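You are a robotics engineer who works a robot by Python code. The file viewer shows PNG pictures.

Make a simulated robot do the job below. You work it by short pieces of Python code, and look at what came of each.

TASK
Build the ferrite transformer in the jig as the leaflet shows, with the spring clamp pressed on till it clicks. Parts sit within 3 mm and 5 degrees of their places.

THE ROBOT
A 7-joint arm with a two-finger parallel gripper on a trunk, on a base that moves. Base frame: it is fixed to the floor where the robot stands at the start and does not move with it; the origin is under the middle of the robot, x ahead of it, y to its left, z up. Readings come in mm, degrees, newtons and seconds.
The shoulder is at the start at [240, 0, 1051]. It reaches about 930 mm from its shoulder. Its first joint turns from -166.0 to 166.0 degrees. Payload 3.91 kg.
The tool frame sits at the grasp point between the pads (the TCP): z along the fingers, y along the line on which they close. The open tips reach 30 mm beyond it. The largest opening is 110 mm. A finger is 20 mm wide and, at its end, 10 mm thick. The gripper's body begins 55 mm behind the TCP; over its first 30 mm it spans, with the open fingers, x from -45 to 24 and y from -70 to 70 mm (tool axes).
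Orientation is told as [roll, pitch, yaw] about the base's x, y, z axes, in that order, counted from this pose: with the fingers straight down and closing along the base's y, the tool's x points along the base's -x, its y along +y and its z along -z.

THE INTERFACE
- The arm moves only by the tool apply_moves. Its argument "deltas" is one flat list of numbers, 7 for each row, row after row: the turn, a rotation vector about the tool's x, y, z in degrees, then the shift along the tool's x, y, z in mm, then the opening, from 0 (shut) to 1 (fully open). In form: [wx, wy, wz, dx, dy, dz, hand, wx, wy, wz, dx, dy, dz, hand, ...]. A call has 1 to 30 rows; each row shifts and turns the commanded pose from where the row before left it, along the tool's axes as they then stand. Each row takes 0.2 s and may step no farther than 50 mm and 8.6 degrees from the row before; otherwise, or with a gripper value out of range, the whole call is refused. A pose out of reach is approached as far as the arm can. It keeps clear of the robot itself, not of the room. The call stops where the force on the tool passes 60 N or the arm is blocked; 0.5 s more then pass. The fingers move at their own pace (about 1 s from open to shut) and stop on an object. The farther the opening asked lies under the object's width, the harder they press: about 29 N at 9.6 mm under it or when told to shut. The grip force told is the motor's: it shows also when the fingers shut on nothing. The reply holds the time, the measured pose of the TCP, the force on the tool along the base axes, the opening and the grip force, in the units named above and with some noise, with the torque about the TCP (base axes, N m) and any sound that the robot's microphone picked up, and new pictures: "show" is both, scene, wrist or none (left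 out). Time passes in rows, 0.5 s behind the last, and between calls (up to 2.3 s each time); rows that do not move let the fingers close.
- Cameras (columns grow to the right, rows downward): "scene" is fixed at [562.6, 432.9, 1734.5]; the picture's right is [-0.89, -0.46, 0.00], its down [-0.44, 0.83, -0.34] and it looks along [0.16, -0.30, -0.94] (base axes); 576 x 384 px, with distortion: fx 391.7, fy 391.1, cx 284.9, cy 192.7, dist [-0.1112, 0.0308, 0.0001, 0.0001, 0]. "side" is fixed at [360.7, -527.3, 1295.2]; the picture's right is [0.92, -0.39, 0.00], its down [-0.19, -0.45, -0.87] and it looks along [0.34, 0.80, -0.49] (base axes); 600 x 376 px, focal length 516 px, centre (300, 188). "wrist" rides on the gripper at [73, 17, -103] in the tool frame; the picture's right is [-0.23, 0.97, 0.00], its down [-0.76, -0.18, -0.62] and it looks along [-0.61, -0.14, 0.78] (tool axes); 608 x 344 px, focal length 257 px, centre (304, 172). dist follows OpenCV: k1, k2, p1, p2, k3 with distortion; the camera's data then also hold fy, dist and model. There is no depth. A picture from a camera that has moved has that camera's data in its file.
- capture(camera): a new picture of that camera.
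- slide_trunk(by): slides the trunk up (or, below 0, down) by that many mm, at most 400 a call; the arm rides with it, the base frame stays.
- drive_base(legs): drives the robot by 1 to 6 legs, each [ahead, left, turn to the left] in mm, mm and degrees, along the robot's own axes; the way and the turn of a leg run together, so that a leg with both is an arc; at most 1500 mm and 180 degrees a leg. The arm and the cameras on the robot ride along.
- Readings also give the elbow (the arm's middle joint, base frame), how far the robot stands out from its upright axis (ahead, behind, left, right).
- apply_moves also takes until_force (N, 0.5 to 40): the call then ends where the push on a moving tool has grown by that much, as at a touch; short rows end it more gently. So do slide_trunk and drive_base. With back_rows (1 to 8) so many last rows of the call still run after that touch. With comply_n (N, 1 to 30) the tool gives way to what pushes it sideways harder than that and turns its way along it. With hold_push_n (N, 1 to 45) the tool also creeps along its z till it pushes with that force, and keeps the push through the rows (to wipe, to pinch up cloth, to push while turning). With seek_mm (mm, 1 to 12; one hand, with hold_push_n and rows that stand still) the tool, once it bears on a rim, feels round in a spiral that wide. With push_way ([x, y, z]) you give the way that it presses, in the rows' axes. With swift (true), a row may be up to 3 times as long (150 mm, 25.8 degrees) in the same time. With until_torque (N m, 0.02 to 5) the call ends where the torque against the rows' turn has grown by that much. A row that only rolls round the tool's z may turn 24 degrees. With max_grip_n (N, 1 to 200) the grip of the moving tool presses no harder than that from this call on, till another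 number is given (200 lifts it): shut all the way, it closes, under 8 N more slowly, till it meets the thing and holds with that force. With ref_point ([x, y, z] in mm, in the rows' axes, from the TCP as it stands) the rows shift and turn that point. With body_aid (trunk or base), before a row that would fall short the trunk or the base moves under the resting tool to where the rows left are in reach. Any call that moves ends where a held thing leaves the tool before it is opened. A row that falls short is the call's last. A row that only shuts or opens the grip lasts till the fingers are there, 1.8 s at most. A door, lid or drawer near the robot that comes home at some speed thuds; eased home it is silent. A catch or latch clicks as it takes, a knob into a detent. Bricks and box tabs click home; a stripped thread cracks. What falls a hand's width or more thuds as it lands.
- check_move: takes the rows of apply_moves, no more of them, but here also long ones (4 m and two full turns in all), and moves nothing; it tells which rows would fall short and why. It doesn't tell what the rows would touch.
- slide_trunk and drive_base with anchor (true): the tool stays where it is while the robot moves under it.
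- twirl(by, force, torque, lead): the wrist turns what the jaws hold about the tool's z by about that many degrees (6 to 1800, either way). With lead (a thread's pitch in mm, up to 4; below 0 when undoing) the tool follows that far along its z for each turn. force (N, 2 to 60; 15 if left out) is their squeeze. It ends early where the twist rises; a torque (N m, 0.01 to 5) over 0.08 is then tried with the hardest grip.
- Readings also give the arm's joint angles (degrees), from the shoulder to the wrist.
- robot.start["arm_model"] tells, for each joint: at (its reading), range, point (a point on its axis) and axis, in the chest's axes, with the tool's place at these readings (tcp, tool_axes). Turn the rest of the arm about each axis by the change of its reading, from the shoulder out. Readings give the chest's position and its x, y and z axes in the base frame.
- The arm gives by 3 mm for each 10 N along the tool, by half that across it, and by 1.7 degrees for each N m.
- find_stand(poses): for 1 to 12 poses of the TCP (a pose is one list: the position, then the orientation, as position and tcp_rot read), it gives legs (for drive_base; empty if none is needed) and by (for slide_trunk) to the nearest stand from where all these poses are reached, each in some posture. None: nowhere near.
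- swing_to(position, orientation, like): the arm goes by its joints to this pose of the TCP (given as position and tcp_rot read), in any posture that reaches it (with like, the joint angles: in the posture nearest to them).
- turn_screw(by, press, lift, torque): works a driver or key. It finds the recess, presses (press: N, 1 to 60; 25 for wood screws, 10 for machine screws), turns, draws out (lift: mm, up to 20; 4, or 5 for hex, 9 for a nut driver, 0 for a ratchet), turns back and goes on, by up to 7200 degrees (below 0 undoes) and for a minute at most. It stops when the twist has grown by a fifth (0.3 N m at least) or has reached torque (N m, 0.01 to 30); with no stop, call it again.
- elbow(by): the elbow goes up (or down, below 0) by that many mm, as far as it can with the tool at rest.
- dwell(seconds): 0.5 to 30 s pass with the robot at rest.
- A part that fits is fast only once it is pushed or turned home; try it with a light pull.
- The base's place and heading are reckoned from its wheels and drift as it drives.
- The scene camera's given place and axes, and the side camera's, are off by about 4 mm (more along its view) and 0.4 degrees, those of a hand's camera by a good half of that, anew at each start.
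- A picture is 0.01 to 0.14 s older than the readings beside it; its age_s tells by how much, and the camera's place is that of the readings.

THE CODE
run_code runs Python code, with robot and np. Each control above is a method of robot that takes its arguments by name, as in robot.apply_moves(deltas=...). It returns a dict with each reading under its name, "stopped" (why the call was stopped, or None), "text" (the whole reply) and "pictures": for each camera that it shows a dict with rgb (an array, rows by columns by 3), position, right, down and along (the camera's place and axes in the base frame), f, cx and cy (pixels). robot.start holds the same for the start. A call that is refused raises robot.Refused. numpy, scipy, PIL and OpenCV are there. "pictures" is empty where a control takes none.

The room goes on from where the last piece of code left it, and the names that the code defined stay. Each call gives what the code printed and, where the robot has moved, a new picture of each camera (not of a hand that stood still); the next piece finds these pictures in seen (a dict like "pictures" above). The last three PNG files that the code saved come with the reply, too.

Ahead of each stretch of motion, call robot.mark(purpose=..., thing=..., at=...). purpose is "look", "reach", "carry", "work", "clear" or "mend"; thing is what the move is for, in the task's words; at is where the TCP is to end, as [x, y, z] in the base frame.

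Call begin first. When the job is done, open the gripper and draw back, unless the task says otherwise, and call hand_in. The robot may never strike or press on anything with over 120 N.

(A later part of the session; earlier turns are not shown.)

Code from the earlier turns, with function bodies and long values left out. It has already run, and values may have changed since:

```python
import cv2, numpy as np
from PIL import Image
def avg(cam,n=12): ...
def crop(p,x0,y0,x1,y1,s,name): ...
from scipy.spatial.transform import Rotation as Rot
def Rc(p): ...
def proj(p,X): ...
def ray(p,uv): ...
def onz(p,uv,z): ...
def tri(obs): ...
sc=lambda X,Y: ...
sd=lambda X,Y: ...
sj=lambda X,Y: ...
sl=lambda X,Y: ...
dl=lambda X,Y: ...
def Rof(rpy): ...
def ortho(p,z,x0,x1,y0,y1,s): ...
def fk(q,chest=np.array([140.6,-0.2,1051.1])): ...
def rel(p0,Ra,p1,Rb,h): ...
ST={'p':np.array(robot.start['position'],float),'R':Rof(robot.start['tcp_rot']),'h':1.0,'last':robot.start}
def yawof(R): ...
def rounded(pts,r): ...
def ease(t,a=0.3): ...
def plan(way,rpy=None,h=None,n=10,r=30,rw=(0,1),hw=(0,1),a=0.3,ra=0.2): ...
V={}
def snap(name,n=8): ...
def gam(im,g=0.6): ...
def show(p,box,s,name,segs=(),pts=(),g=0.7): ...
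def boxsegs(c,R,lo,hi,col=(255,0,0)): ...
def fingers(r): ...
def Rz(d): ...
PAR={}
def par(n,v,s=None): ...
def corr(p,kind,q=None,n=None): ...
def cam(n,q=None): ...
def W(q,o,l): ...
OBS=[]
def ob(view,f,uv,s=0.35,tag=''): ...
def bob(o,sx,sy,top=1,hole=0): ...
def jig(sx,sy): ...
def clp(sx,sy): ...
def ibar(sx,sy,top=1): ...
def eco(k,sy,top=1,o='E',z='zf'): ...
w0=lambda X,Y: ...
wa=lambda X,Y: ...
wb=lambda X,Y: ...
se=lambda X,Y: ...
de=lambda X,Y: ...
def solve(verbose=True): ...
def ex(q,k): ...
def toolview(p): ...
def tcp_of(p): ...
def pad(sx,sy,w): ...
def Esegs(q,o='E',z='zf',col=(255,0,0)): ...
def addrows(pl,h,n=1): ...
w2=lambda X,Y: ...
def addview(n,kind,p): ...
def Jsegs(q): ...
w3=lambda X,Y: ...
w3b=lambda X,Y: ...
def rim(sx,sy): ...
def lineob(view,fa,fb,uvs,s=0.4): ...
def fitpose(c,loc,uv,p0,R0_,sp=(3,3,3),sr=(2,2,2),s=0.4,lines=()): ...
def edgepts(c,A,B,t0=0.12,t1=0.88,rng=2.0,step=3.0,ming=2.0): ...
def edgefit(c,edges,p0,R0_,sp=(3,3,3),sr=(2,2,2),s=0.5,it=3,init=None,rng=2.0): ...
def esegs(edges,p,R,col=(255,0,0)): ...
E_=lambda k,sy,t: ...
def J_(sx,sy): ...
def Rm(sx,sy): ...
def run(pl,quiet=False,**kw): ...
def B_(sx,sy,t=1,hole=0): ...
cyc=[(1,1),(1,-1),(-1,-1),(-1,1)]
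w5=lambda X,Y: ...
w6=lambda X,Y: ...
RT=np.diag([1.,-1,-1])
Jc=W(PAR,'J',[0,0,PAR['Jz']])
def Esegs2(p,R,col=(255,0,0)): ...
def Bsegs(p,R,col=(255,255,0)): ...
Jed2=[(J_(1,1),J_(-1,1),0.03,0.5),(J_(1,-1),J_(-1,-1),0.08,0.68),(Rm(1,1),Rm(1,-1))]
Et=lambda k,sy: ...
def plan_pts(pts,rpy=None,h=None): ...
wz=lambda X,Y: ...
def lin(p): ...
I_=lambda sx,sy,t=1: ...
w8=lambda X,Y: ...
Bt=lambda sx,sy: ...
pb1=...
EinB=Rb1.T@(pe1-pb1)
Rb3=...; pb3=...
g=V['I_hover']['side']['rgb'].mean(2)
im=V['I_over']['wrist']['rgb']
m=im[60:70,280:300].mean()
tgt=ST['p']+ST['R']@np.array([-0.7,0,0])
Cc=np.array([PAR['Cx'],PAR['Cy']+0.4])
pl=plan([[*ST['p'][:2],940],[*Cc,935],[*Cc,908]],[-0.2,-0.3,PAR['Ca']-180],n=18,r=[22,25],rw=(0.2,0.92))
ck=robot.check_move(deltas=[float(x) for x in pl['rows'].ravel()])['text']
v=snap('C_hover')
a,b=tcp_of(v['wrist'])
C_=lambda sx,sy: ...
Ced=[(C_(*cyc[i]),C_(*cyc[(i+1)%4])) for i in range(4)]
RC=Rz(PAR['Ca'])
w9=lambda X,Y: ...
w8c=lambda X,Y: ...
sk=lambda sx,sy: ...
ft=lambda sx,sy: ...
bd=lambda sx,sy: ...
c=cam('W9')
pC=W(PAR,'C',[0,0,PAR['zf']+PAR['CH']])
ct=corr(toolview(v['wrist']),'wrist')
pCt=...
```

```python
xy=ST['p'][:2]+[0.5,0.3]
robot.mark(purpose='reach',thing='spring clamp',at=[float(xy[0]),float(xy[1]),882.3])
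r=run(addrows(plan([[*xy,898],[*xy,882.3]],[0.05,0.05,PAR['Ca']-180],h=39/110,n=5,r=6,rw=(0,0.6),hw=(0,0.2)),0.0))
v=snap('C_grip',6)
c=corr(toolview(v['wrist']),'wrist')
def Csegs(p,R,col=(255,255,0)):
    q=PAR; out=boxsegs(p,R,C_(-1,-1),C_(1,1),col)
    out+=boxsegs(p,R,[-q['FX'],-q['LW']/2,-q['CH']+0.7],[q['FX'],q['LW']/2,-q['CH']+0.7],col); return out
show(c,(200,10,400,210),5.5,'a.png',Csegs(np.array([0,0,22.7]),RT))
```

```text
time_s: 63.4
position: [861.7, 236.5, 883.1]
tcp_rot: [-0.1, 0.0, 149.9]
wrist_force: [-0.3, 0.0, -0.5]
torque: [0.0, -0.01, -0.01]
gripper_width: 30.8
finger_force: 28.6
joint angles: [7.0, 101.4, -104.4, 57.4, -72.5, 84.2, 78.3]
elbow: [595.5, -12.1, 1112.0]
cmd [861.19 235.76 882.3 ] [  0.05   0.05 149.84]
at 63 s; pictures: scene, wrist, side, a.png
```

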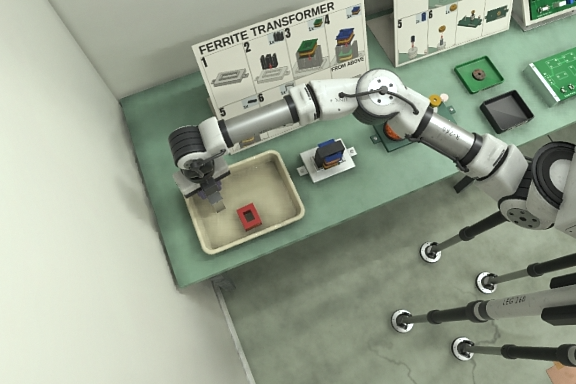

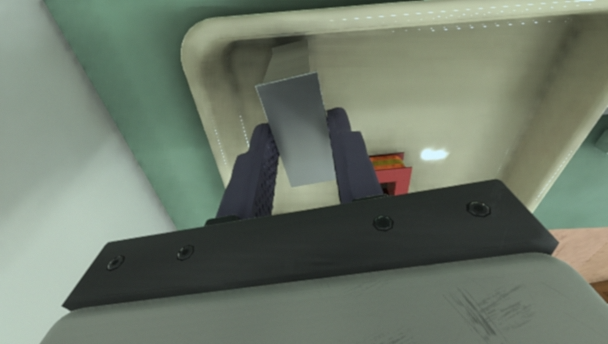

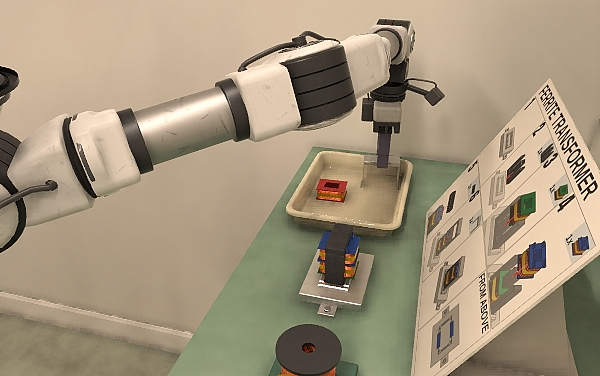

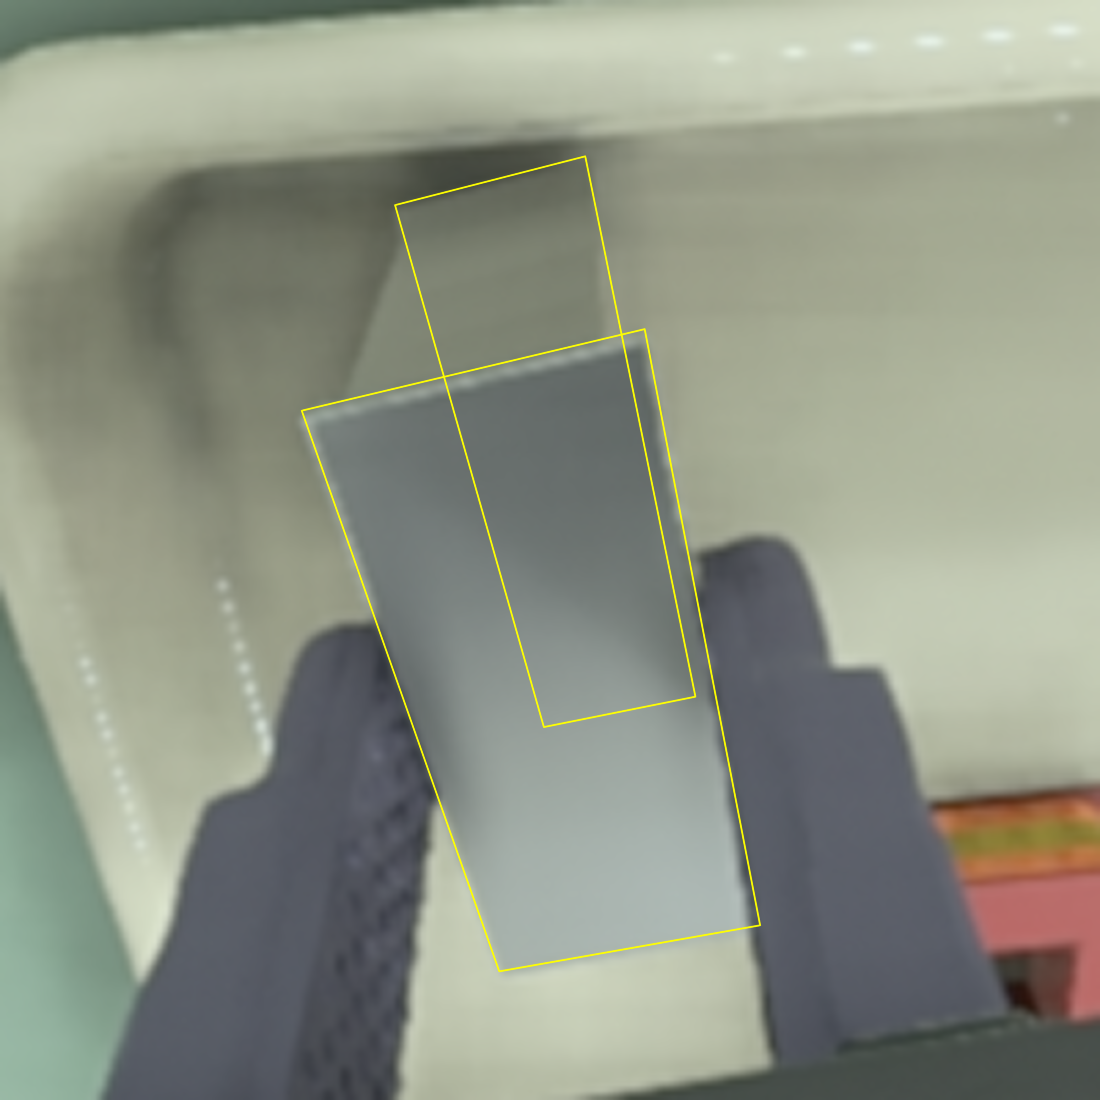

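```python
xy=np.array([652.9,11.0])
robot.mark(purpose='carry',thing='spring clamp',at=[652.9,11.0,910])
pl=plan([[*ST['p'][:2],985],[*xy,985],[*xy,963]],[-0.05,-0.2,-129.2],n=20,r=[55,20],rw=(0.27,0.9))
print(pl['mx']); ck=robot.check_move(deltas=[float(x) for x in pl['rows'].ravel()])['text']; print(ck)
assert 'every row' in ck
r=run(pl)
v=snap('C_over'); a,b=tcp_of(v['wrist']); print(a,yawof(b))
c=corr(toolview(v['wrist']),'wrist')
pJ,RJ=edgefit(c,Jed2,b.T@(Jc-a),b.T@Rz(PAR['Ja']),sp=(3,3,1),sr=(0.1,0.1,0.3)); print('jig in tool',pJ)
show(c,(230,10,360,130),9,'a.png',g=0.7)
show(c,(200,10,400,210),5.5,'b.png',Csegs(np.array([-0.2,0.15,22.7]),RT))
show(v['side'],(300,180,390,320),8,'c.png',g=0.6)
```

```text
(np.float64(8.032236537575221), np.float64(28.77752105613093))
every row is in reach
time_s: 67.8
position: [653.5, 10.5, 962.8]
tcp_rot: [0.1, 0.1, -129.2]
wrist_force: [0.1, -0.2, -1.4]
torque: [0.01, 0.0, 0.03]
gripper_width: 30.7
finger_force: 29.3
joint angles: [60.1, 104.1, -79.8, 118.6, -72.9, 91.9, 9.1]
elbow: [445.1, -286.7, 1143.6]
cmd [652.9  11.  963. ] [  -0.05   -0.2  -129.2 ]
[653.62   9.89 962.43] [   0.2     0.17 -129.27]
dx [ 1.51 -0.5  -0.25 -0.    0.01 -0.1 ] sd [0.11 0.09 0.39 0.1  0.1  0.17]
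  res 21:-0.00 25:0.01 14:-0.00
jig in tool [  0.44   0.27 150.84]
at 68 s; pictures: scene, wrist, side, a.png, b.png, c.png
```

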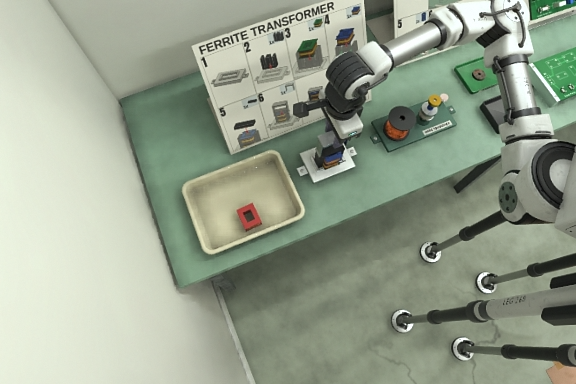

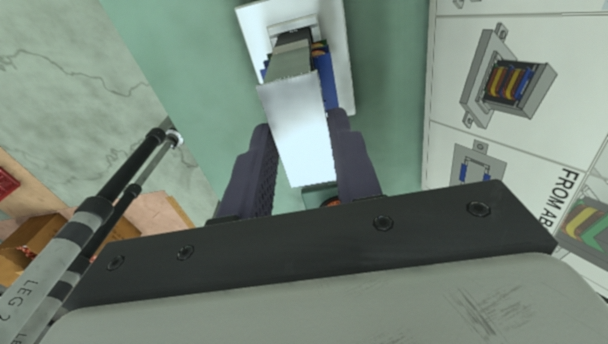

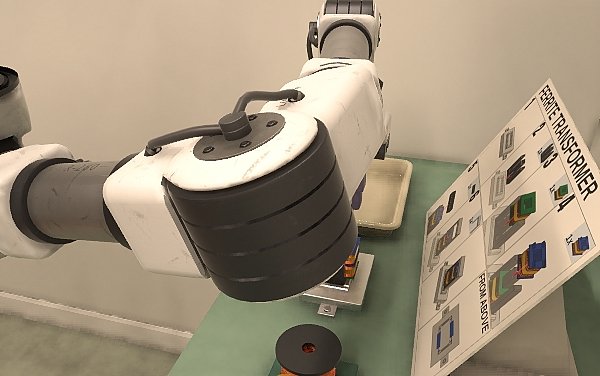

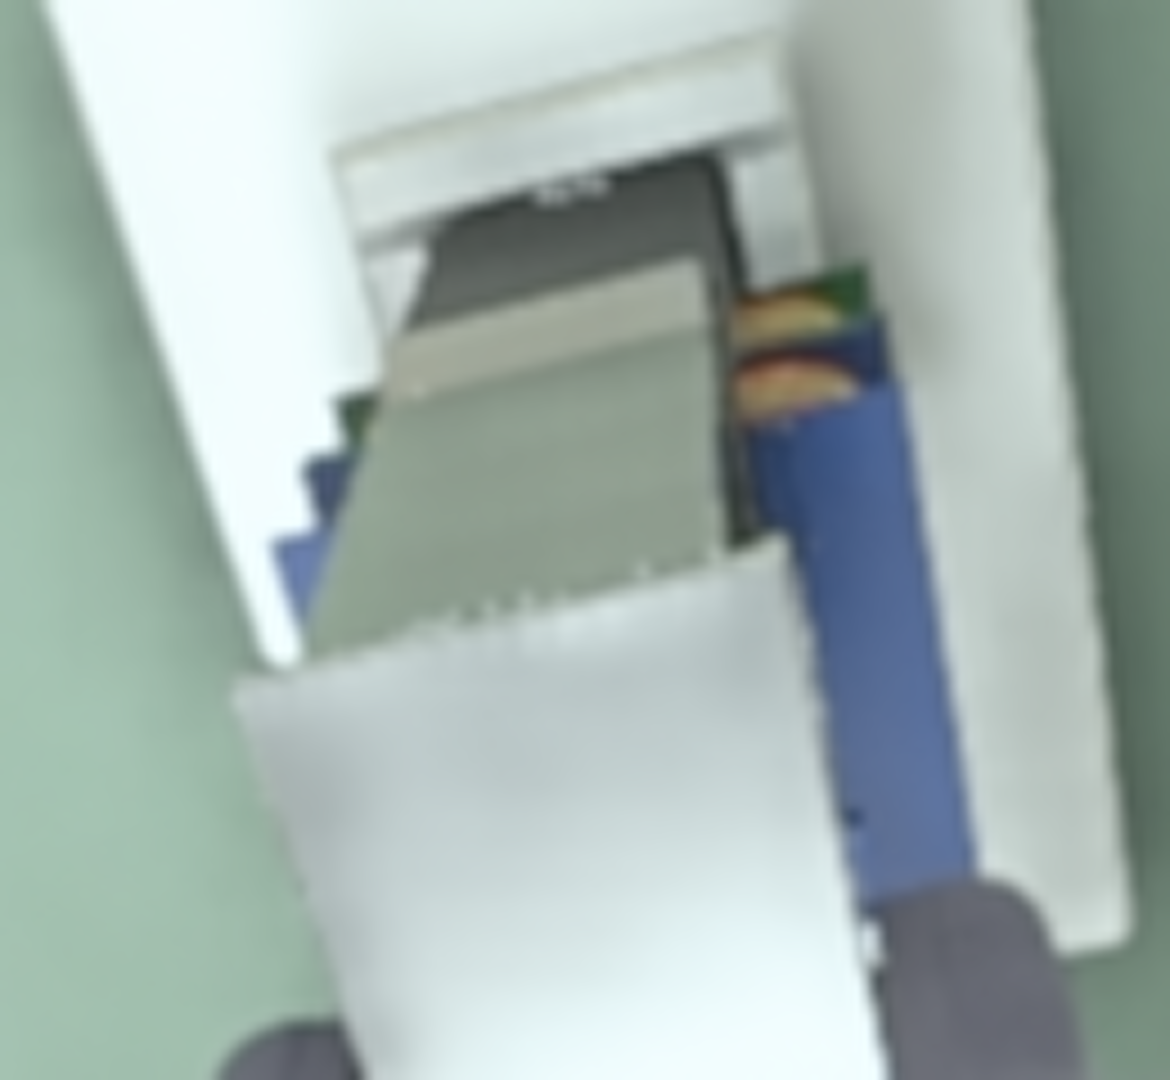

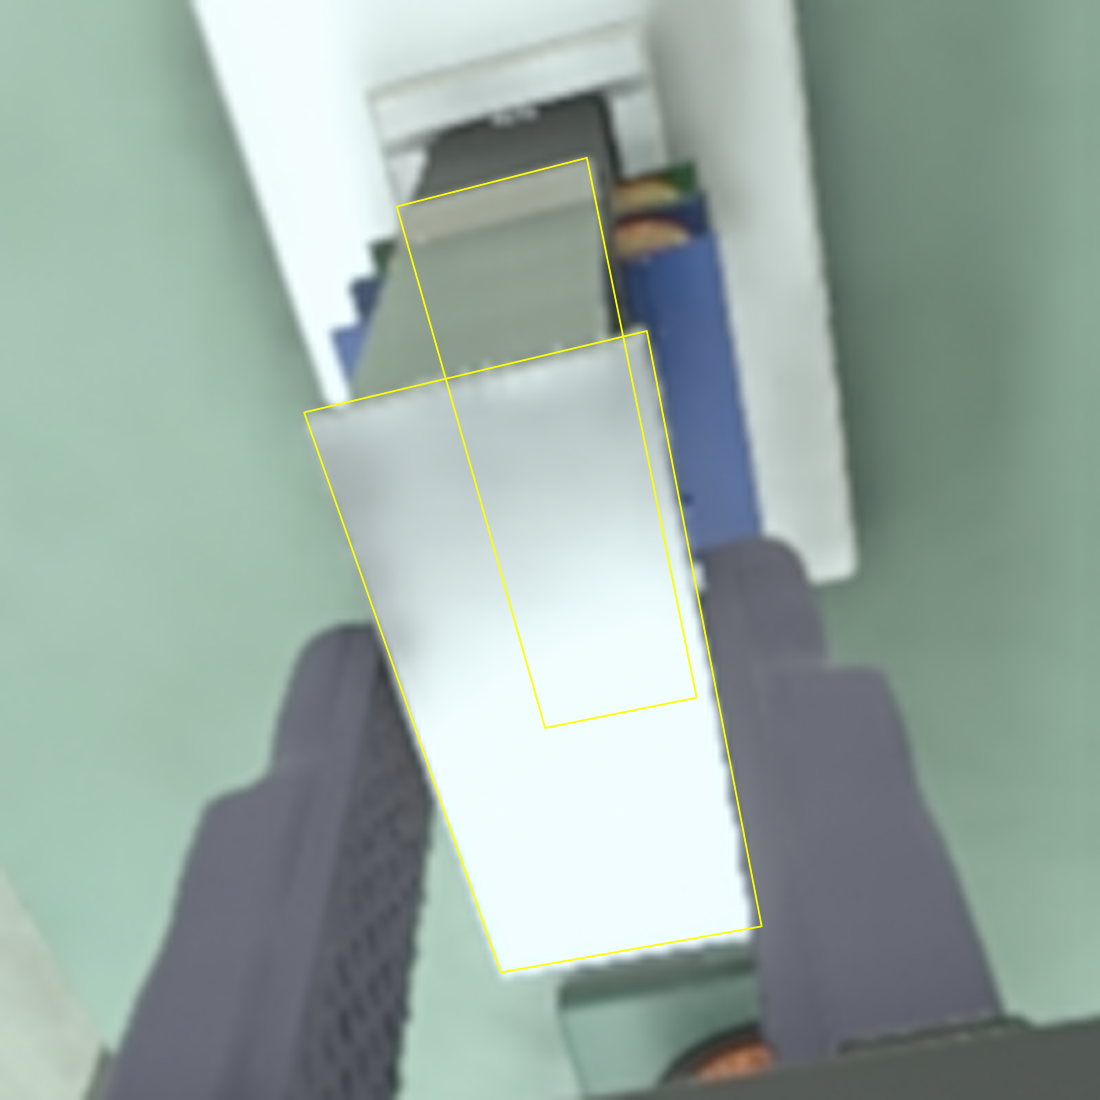

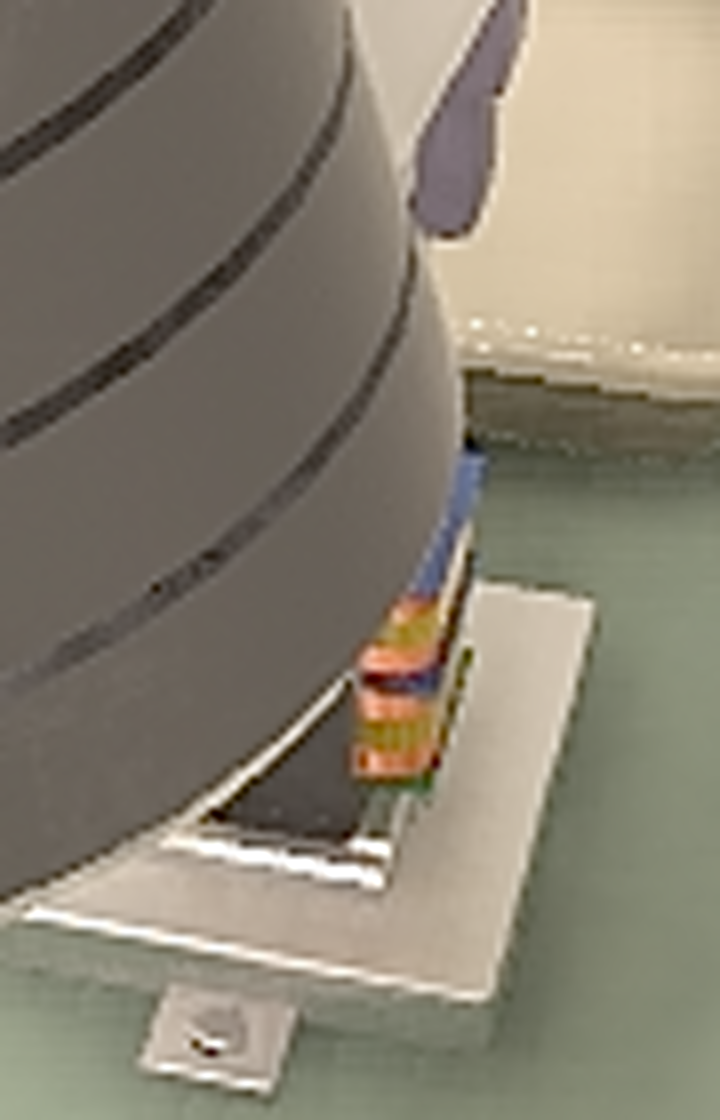

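```python
wy=lambda X,Y:(230+X/9,10+Y/9)
pb4,Rb4=fitpose(c,[Bt(1,1),Bt(1,-1)],[wy(268,540),wy(905,380)],np.array([0,0,95.3]),RJ,sp=(3,3,0.5),sr=(0.15,0.15,0.5),lines=[(Bt(1,-1),Bt(-1,-1),[wy(978,850)])])
print('blue',pb4,'E top',pb4+Rb4@EinB,np.degrees(Rot.from_matrix(RT.T@Rb4).as_rotvec()))
Cf=lambda sx,sy:[sx*PAR['FX'],sy*PAR['LW']/2,-PAR['CH']+0.7]
pc,Rcl=fitpose(c,[C_(1,1),C_(1,-1),C_(-1,1),Cf(1,-1),Cf(1,1)],[w9(303,414),w9(646,331),w9(500,975),wy(699,251),wy(390,336)],np.array([0,0,22.7]),RT,sp=(3,3,1),sr=(1,1,1))
print(pc,pc+Rcl@[0,0,-59])
```

```text
dx [ 0.37  0.63 -0.01  0.01  0.    0.15] sd [0.23 0.18 0.47 0.15 0.15 0.28] maxres 0.11946401104560472
blue [ 0.37 -0.63 95.31] E top [ 0.26 -0.22 95.47] [0.21 0.17 0.07]
dx [-0.01 -0.18  0.71 -0.79 -0.05  0.11] sd [0.18 0.15 0.45 0.23 0.19 0.21] maxres 0.3695154984395401
[-0.01  0.18 21.99] [ 0.05  1.   80.98]
at 68 s; pictures: none, as the robot has not moved
```

```python
d=(ST['R']@np.array([0.0,-0.4,0]))[:2]; xy=ST['p'][:2]+d
robot.mark(purpose='carry',thing='spring clamp',at=[652.6,10.8,903])
zs=[961.5,959.5,957.5,955,952,948,943,938,933,928,923,919,916,913.5,911,909,907,905,903,901,899.5]
pts=[[*(xy+(np.array([652.6,10.8])-xy)*np.clip((952-z)/35,0,1)),z] for z in zs]
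r=run(plan_pts(pts),until_force=7)
v=snap('C_down'); a,b=tcp_of(v['wrist']); print(a,yawof(b))
c=corr(toolview(v['wrist']),'wrist')
pJ,RJ=edgefit(c,Jed2,b.T@(Jc-a),b.T@Rz(PAR['Ja']),sp=(3,3,1),sr=(0.1,0.1,0.3)); print('jig in tool',pJ)
show(c,(200,10,400,210),5.5,'b.png',Csegs(np.array([-0.2,0.15,22.7]),RT))
show(v['side'],(300,200,390,320),9,'c.png',g=0.6)
```

```text
time_s: 72.6
position: [653.7, 11.7, 903.7]
tcp_rot: [0.1, 0.0, -129.3]
wrist_force: [0.6, -0.6, 0.5]
torque: [-0.03, 0.02, 0.0]
gripper_width: 30.7
finger_force: 29.3
joint angles: [59.6, 100.4, -86.8, 120.8, -79.5, 87.4, 10.4]
elbow: [452.2, -288.7, 1115.3]
heard: snap
stopped in row 21: the force on the tool changed by as much as was asked; the commanded pose now lies on the row's line, as far along as the tool got
cmd [652.6  10.8 903.7] [  -0.05   -0.2  -129.2 ]
[654.48  10.54 902.73] [   0.15    0.1  -129.27]
dx [ 1.07 -1.03 -0.74 -0.01  0.01 -0.12] sd [0.09 0.07 0.24 0.1  0.1  0.14]
  res 23:-0.01 31:0.01 17:0.13
jig in tool [-0.77  0.85 91.63]
at 73 s; pictures: scene, wrist, side, b.png, c.png
```

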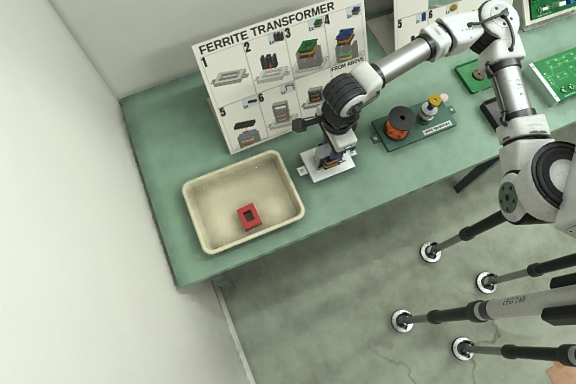

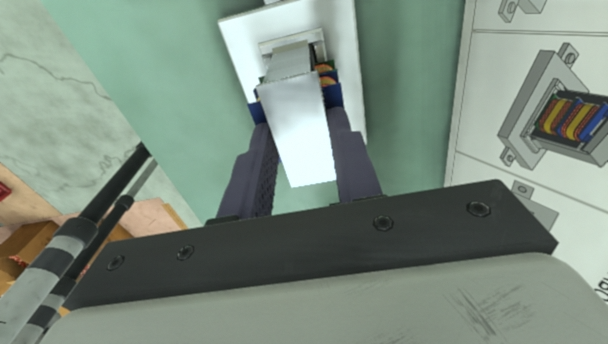

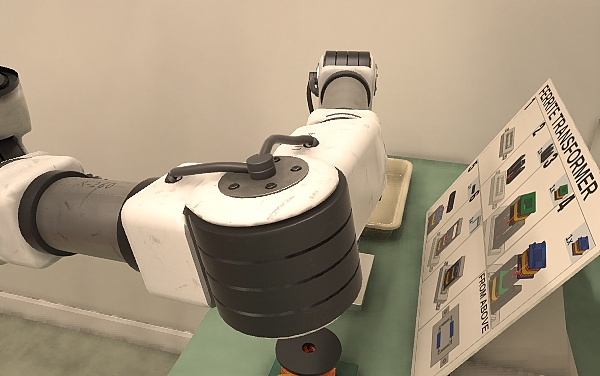

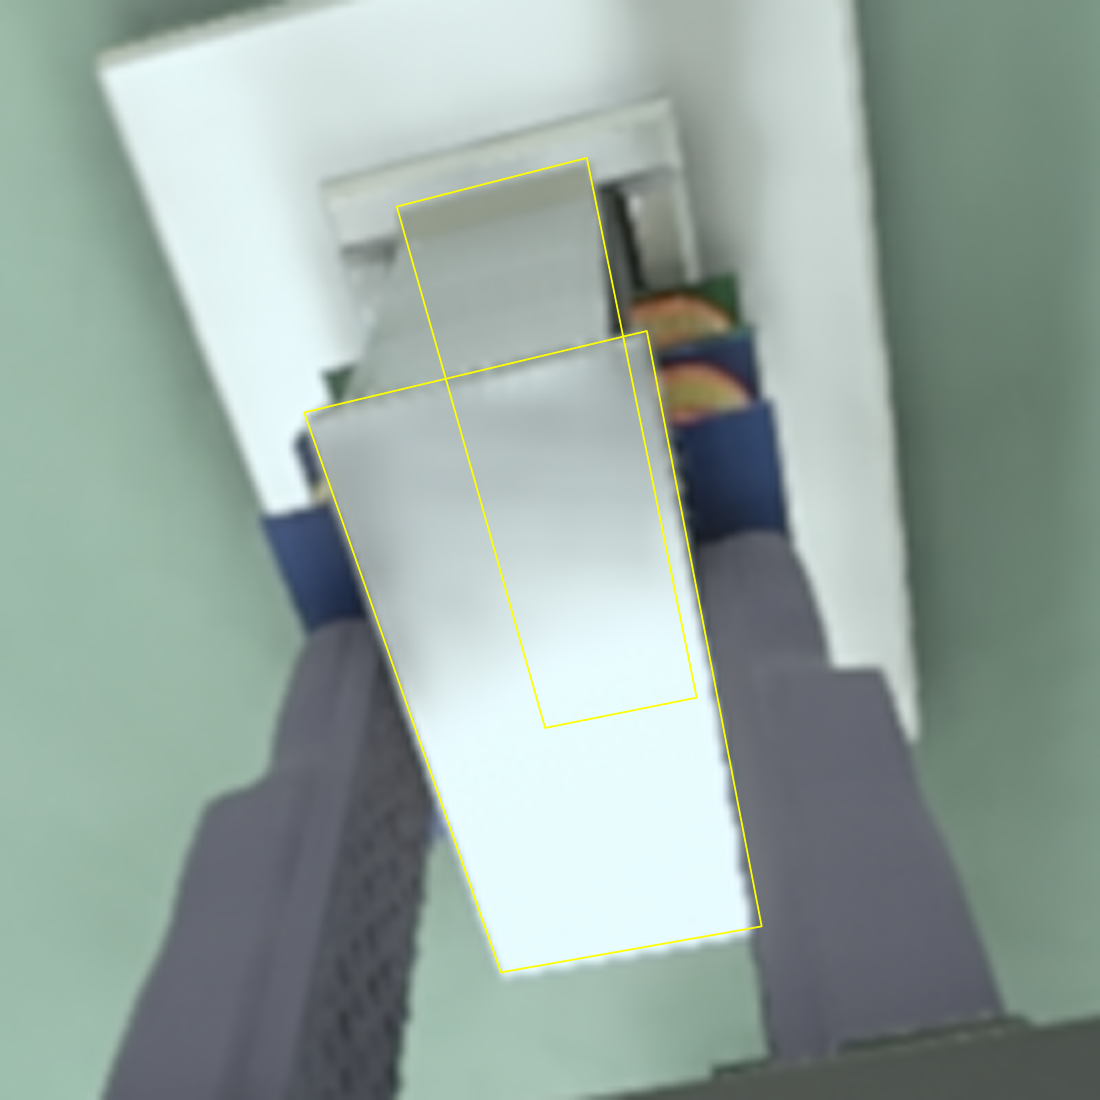

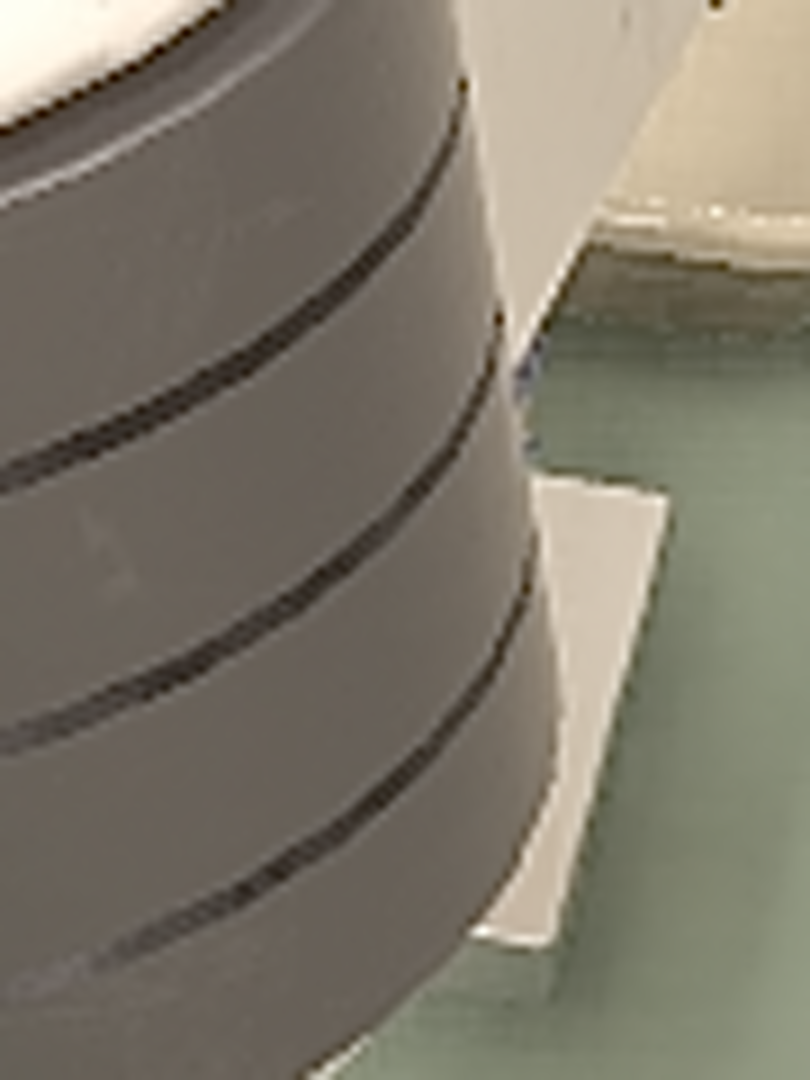

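```python
xy=ST['p'][:2].copy()
robot.mark(purpose='work',thing='spring clamp',at=[float(xy[0]),float(xy[1]),903])
r=run(addrows(plan_pts([[*xy,901.5],[*xy,899.5],[*xy,898]]),0.0,3))
def jt(name):
    v=snap(name,6); a,b=tcp_of(v['wrist']); c=corr(toolview(v['wrist']),'wrist')
    pJ,RJ=edgefit(c,Jed2,b.T@(Jc-a),b.T@Rz(PAR['Ja']),sp=(3,3,3),sr=(0.1,0.1,0.3)); print('jig in tool',pJ); return c
c=jt('C_press')
r=run(addrows(plan_pts([[*xy,901],[*xy,903.5],[*xy,905.0]]),0.0,4))
c=jt('C_pull')
show(c,(200,10,400,210),5.5,'b.png',Csegs(np.array([-0.2,0.15,22.7]),RT))
```

```text
time_s: 73.9
position: [653.5, 11.7, 903.6]
tcp_rot: [0.2, 0.1, -129.3]
wrist_force: [3.1, 0.8, 11.7]
mean force: [3.21, 1.14, 12.03]
torque: [-0.01, 0.11, -0.04]
gripper_width: 30.7
finger_force: 28.3
joint angles: [59.7, 100.4, -86.8, 120.8, -79.6, 87.4, 10.4]
elbow: [448.3, -288.1, 1118.0]
cmd [652.6  10.8 898. ] [  -0.05   -0.2  -129.2 ]
dx [ 1.07 -0.99 -0.75 -0.   -0.   -0.05] sd [0.09 0.07 0.25 0.1  0.1  0.13]
  res 23:0.01 32:0.00 16:0.06
jig in tool [-0.66  0.86 91.64]
time_s: 75.4
position: [653.2, 11.4, 903.9]
tcp_rot: [0.2, 0.3, -129.2]
wrist_force: [3.2, 1.4, -5.0]
mean force: [2.51, 1.21, -4.68]
torque: [0.07, -0.15, -0.02]
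gripper_width: 30.7
finger_force: 29.1
joint angles: [59.9, 100.4, -86.6, 121.1, -79.6, 87.2, 10.5]
elbow: [448.0, -288.0, 1119.6]
cmd [652.6  10.8 905. ] [  -0.05   -0.2  -129.2 ]
dx [ 1.12  0.3  -0.12 -0.    0.   -0.05] sd [0.09 0.07 0.24 0.1  0.1  0.13]
  res 24:-0.01 32:-0.00 17:0.06
jig in tool [-0.58  0.88 91.81]
at 75 s; pictures: scene, wrist, side, b.png
```

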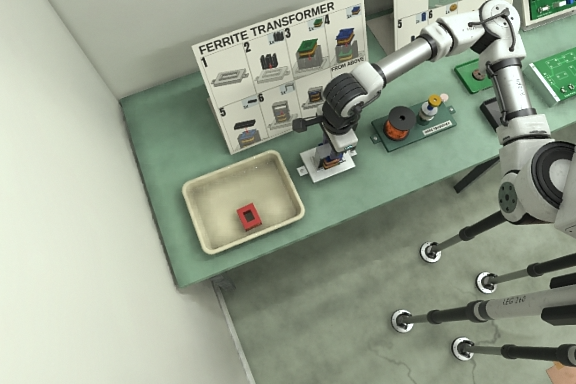

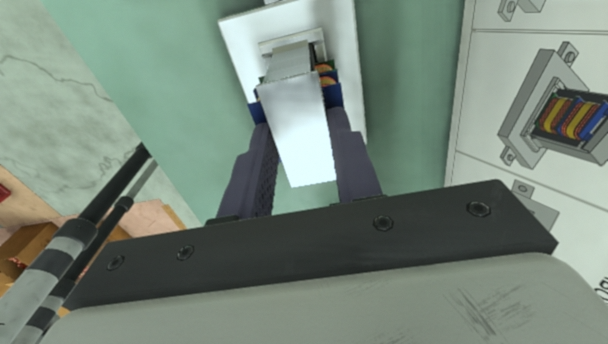

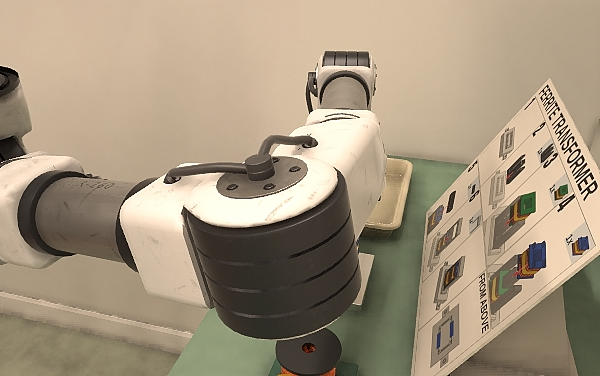

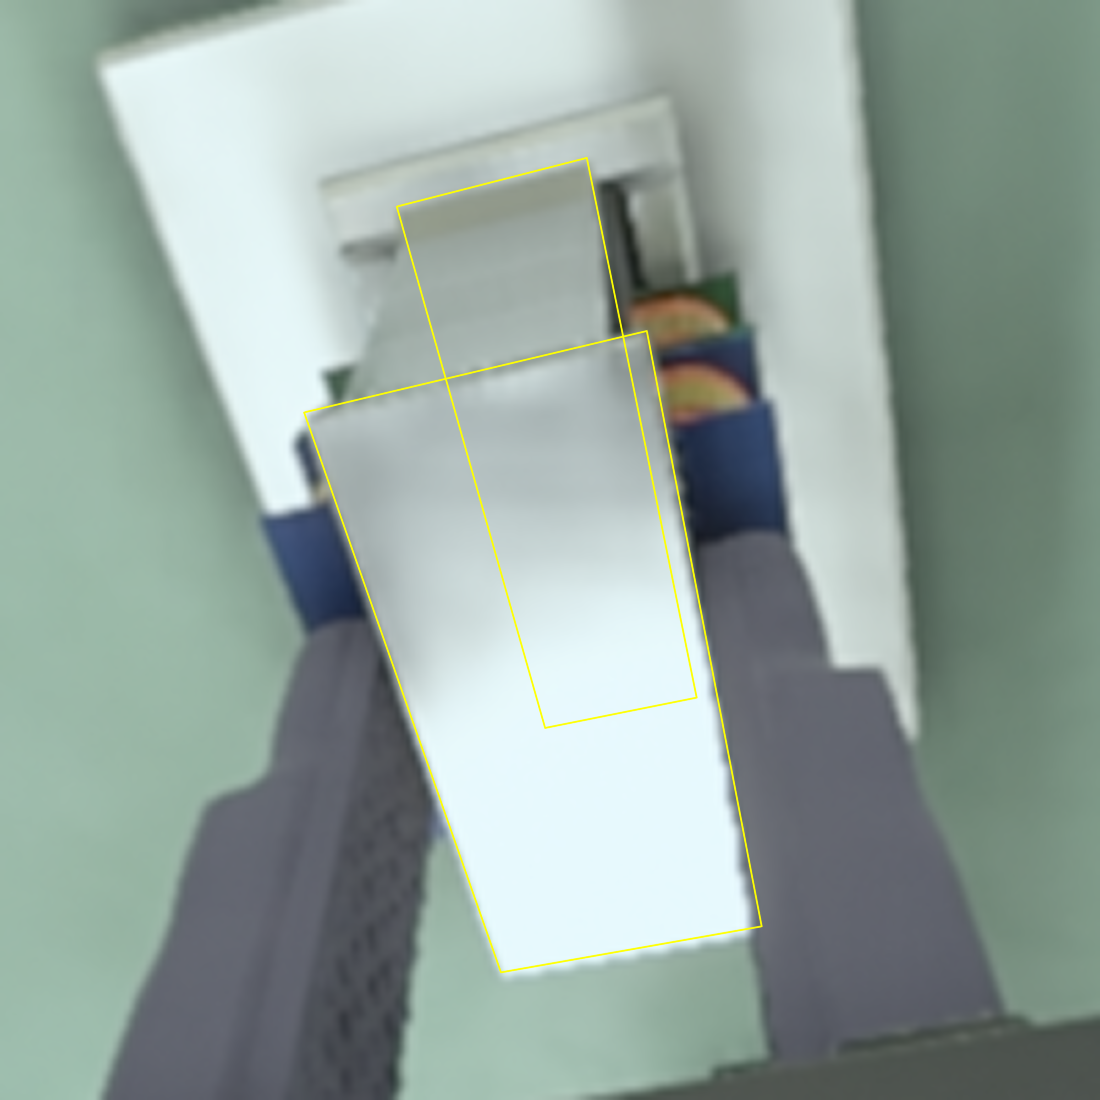

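```python
robot.mark(purpose='clear',thing='ferrite transformer',at=[620,150,1020])
r=run(addrows(plan_pts([[653.0,11.0,903.3]]),60/110),quiet=True)
print(r['gripper_width'],r.get('heard'))
c=jt('C_rel'); show(c,(200,10,400,210),5.5,'a.png')
pl=plan([[653,11,975],[620,150,1020]],n=10,r=40)
r=run(pl)
v=snap('end')
show(v['side'],(295,215,385,320),11,'b.png',g=0.7)
show(v['scene'],(170,110,380,265),6,'c.png',g=0.9)
```

```text
59.7 None
dx [-1.04 -0.96 -1.16 -0.   -0.   -0.05] sd [0.09 0.07 0.24 0.1  0.1  0.14]
  res 24:-0.02 32:0.04 17:0.12
jig in tool [ 0.    1.09 91.73]
time_s: 78.8
position: [618.3, 150.8, 1021.4]
tcp_rot: [0.0, -0.3, -129.2]
wrist_force: [-0.5, -0.3, 0.2]
torque: [0.02, 0.02, 0.0]
gripper_width: 59.7
finger_force: 0.1
joint angles: [40.6, 108.8, -74.1, 115.6, -66.1, 95.6, 28.0]
elbow: [517.8, -194.4, 1177.0]
cmd [ 620.  150. 1020.] [  -0.05   -0.2  -129.2 ]
at 79 s; pictures: scene, wrist, side, a.png, b.png, c.png
```

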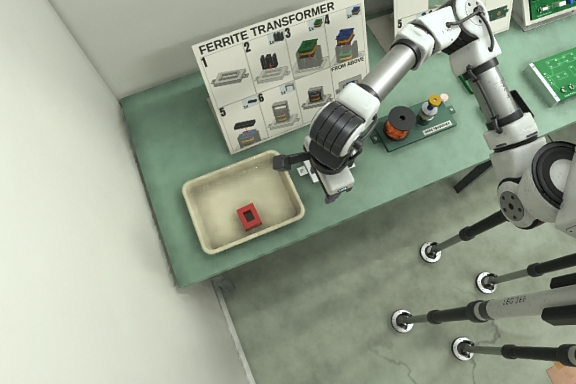

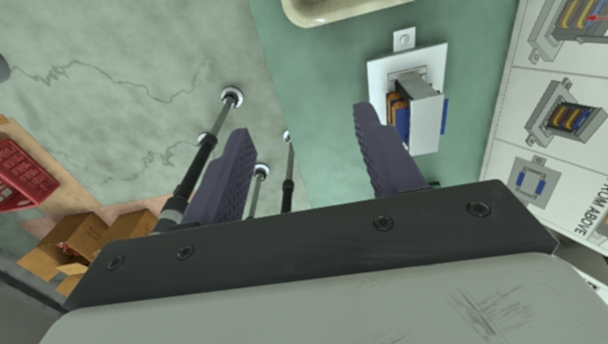

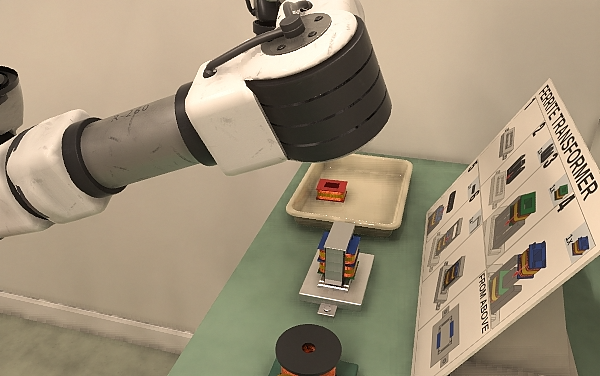

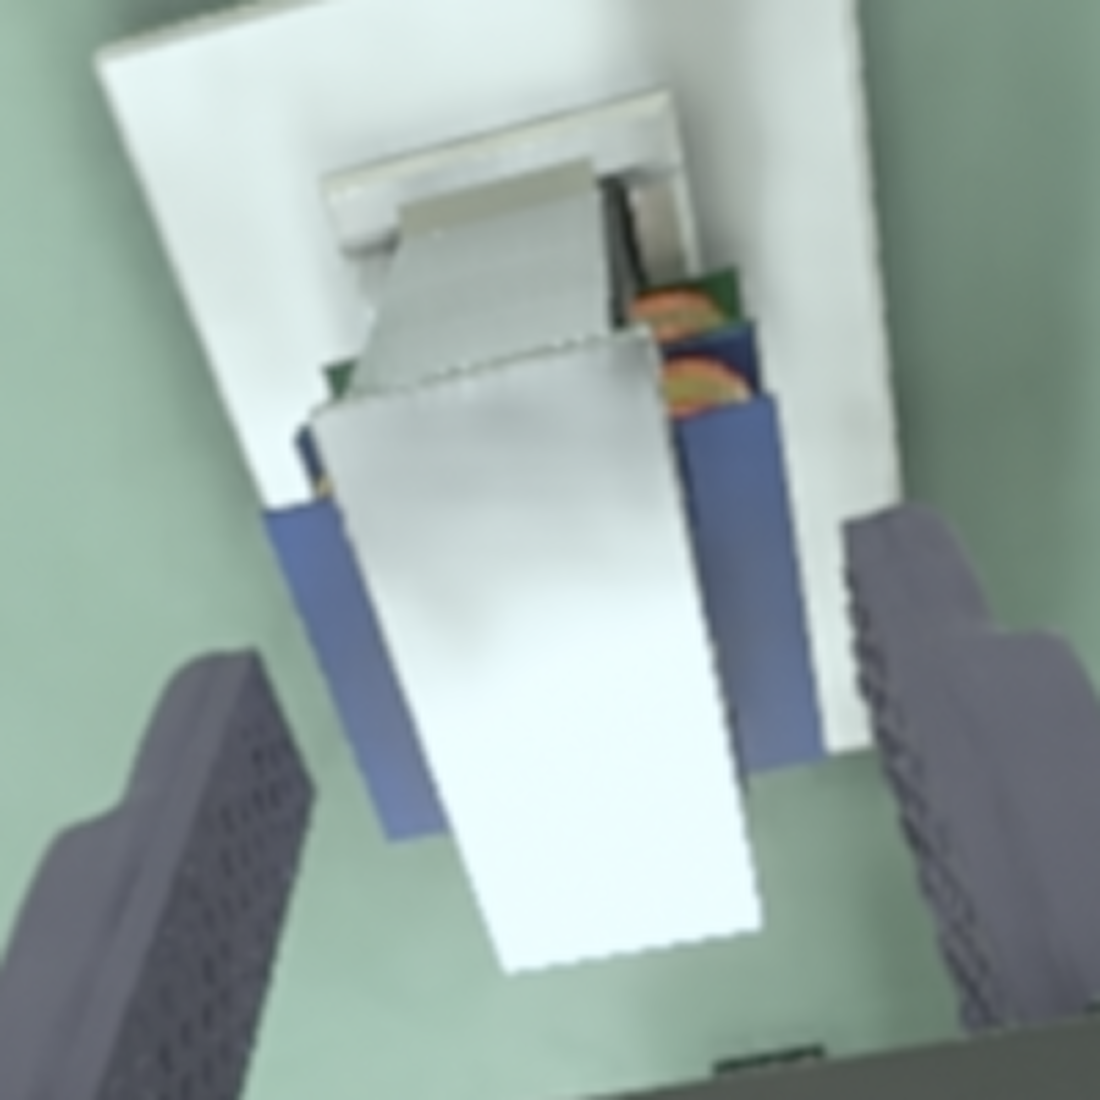

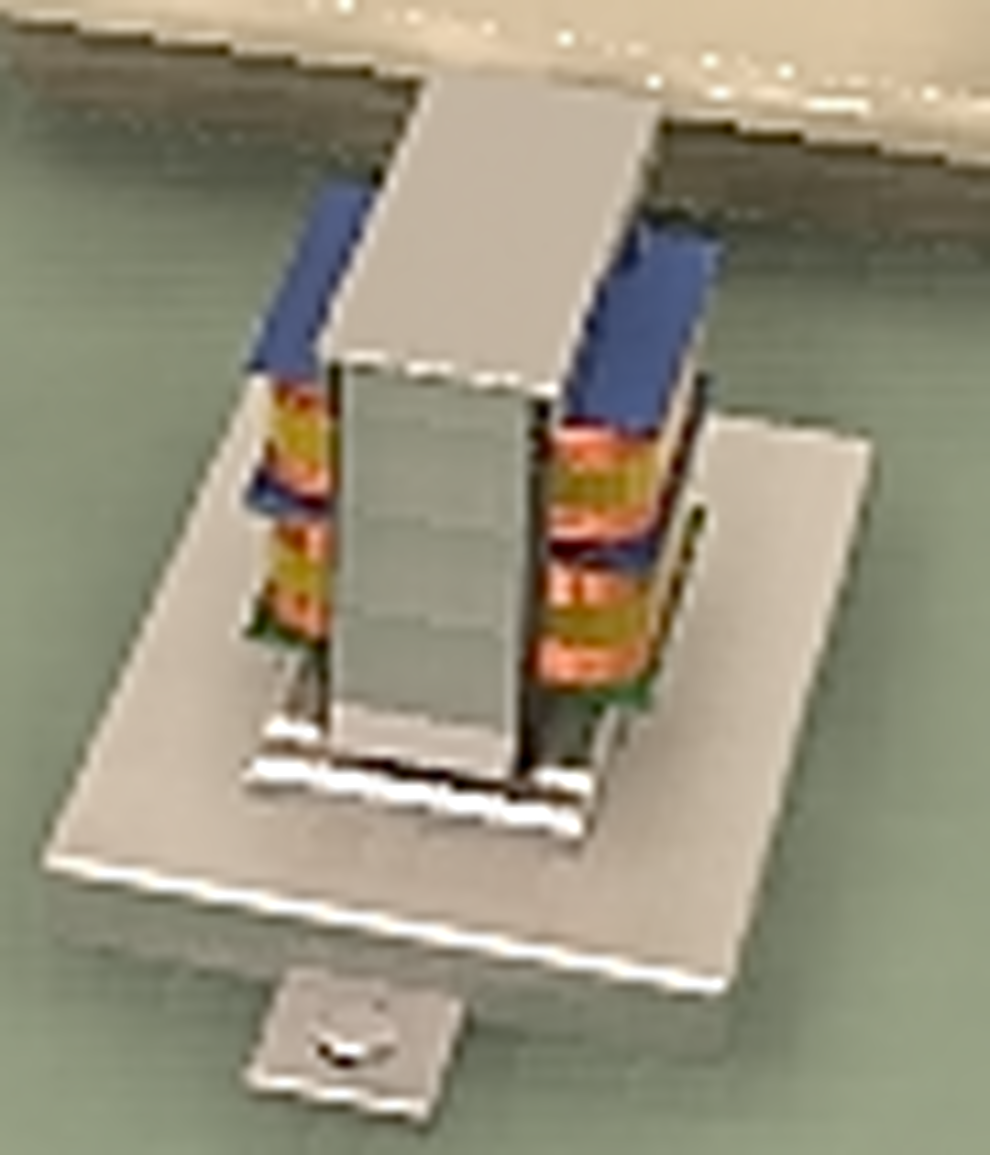

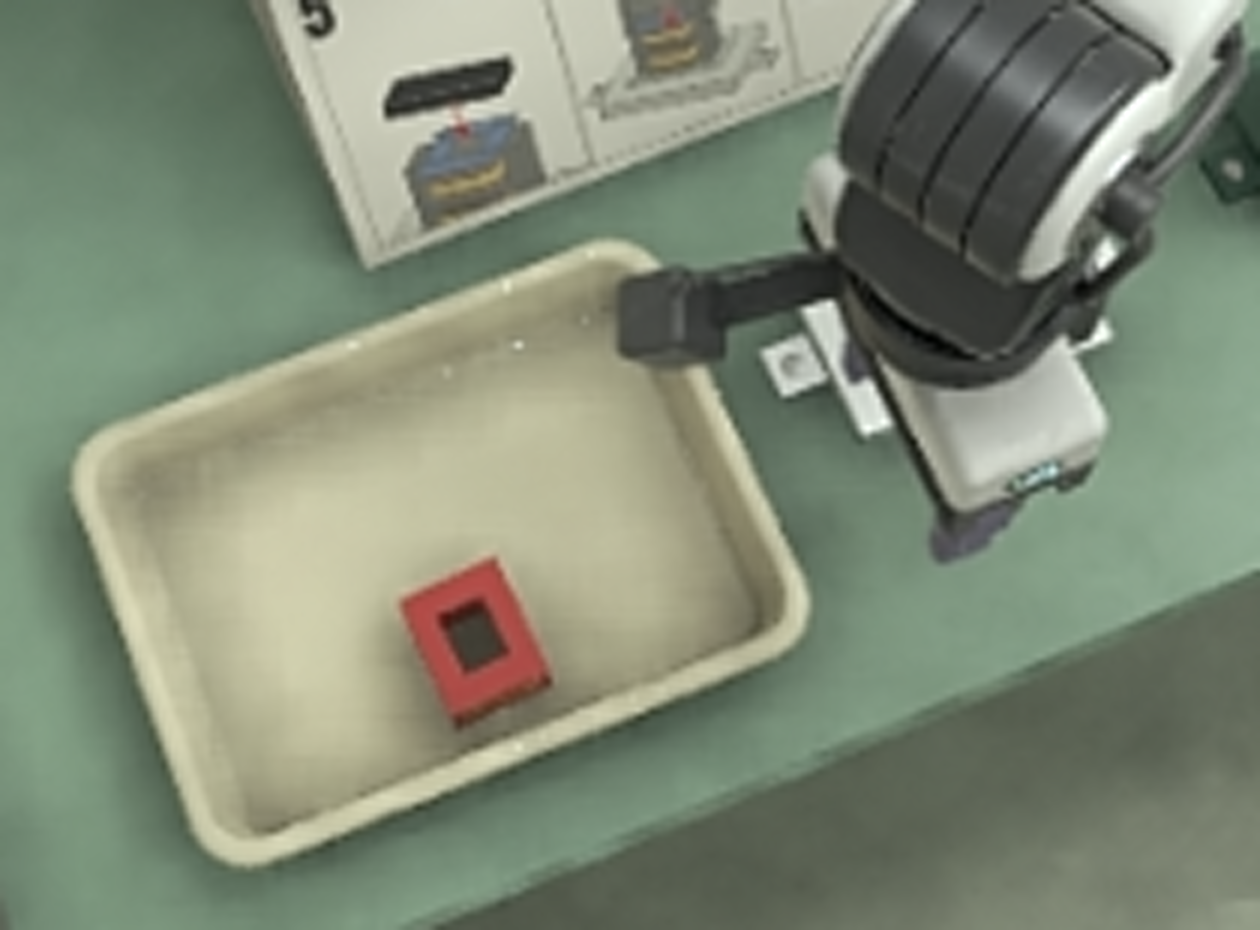

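```python
w=V['C_rel']['wrist']; a,b=tcp_of(w); c=corr(toolview(w),'wrist')
pJ,RJ=edgefit(c,Jed2,b.T@(Jc-a),b.T@Rz(PAR['Ja']),sp=(3,3,3),sr=(0.1,0.1,0.3))
pc,Rcl=fitpose(c,[C_(1,1),C_(1,-1),C_(-1,1),C_(-1,-1)],[w9(307,412),w9(652,327),w9(506,976),w9(764,930)],np.array([0,0,22.7]),RT,sr=(0.5,0.5,1))
pb5,Rb5=fitpose(c,[Bt(1,1),Bt(1,-1),Bt(-1,1),Bt(-1,-1)],[w9(261,511),w9(777,391),w9(388,843),w9(828,760)],np.array([0,0,36]),RT,sr=(0.5,0.5,1))
for n,p,R in (('clamp top',pc,Rcl),('blue top',pb5,Rb5)): print(n,'in jig',RJ.T@(p-pJ),np.degrees(Rot.from_matrix(RJ.T@R).as_rotvec()))
A=np.rot90(show(V['C_over']['wrist'],(450,15,570,140),7,None,g=0.9))
B=show(V['end']['wrist'],(350,35,475,155),7,None,g=0.8)
Image.fromarray(np.hstack([A,B])).save('a.png')
```

```text
dx [-1.04 -0.96 -1.16 -0.   -0.   -0.05] sd [0.09 0.07 0.24 0.1  0.1  0.14]
  res 24:-0.02 32:0.04 17:0.12
dx [ 0.12 -0.63  0.9   0.1   0.21  0.02] sd [0.26 0.13 0.55 0.44 0.39 0.18] maxres 0.45711343032564855
dx [-0.06 -0.06  0.63 -0.02  0.39 -0.01] sd [0.27 0.13 0.53 0.42 0.41 0.23] maxres 0.3635912055149788
clamp top in jig [ 0.14  0.5  69.93] [0.07 0.23 0.05]
blue top in jig [-0.05  1.06 56.36] [-0.04  0.41  0.01]
at 79 s; pictures: a.png
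```

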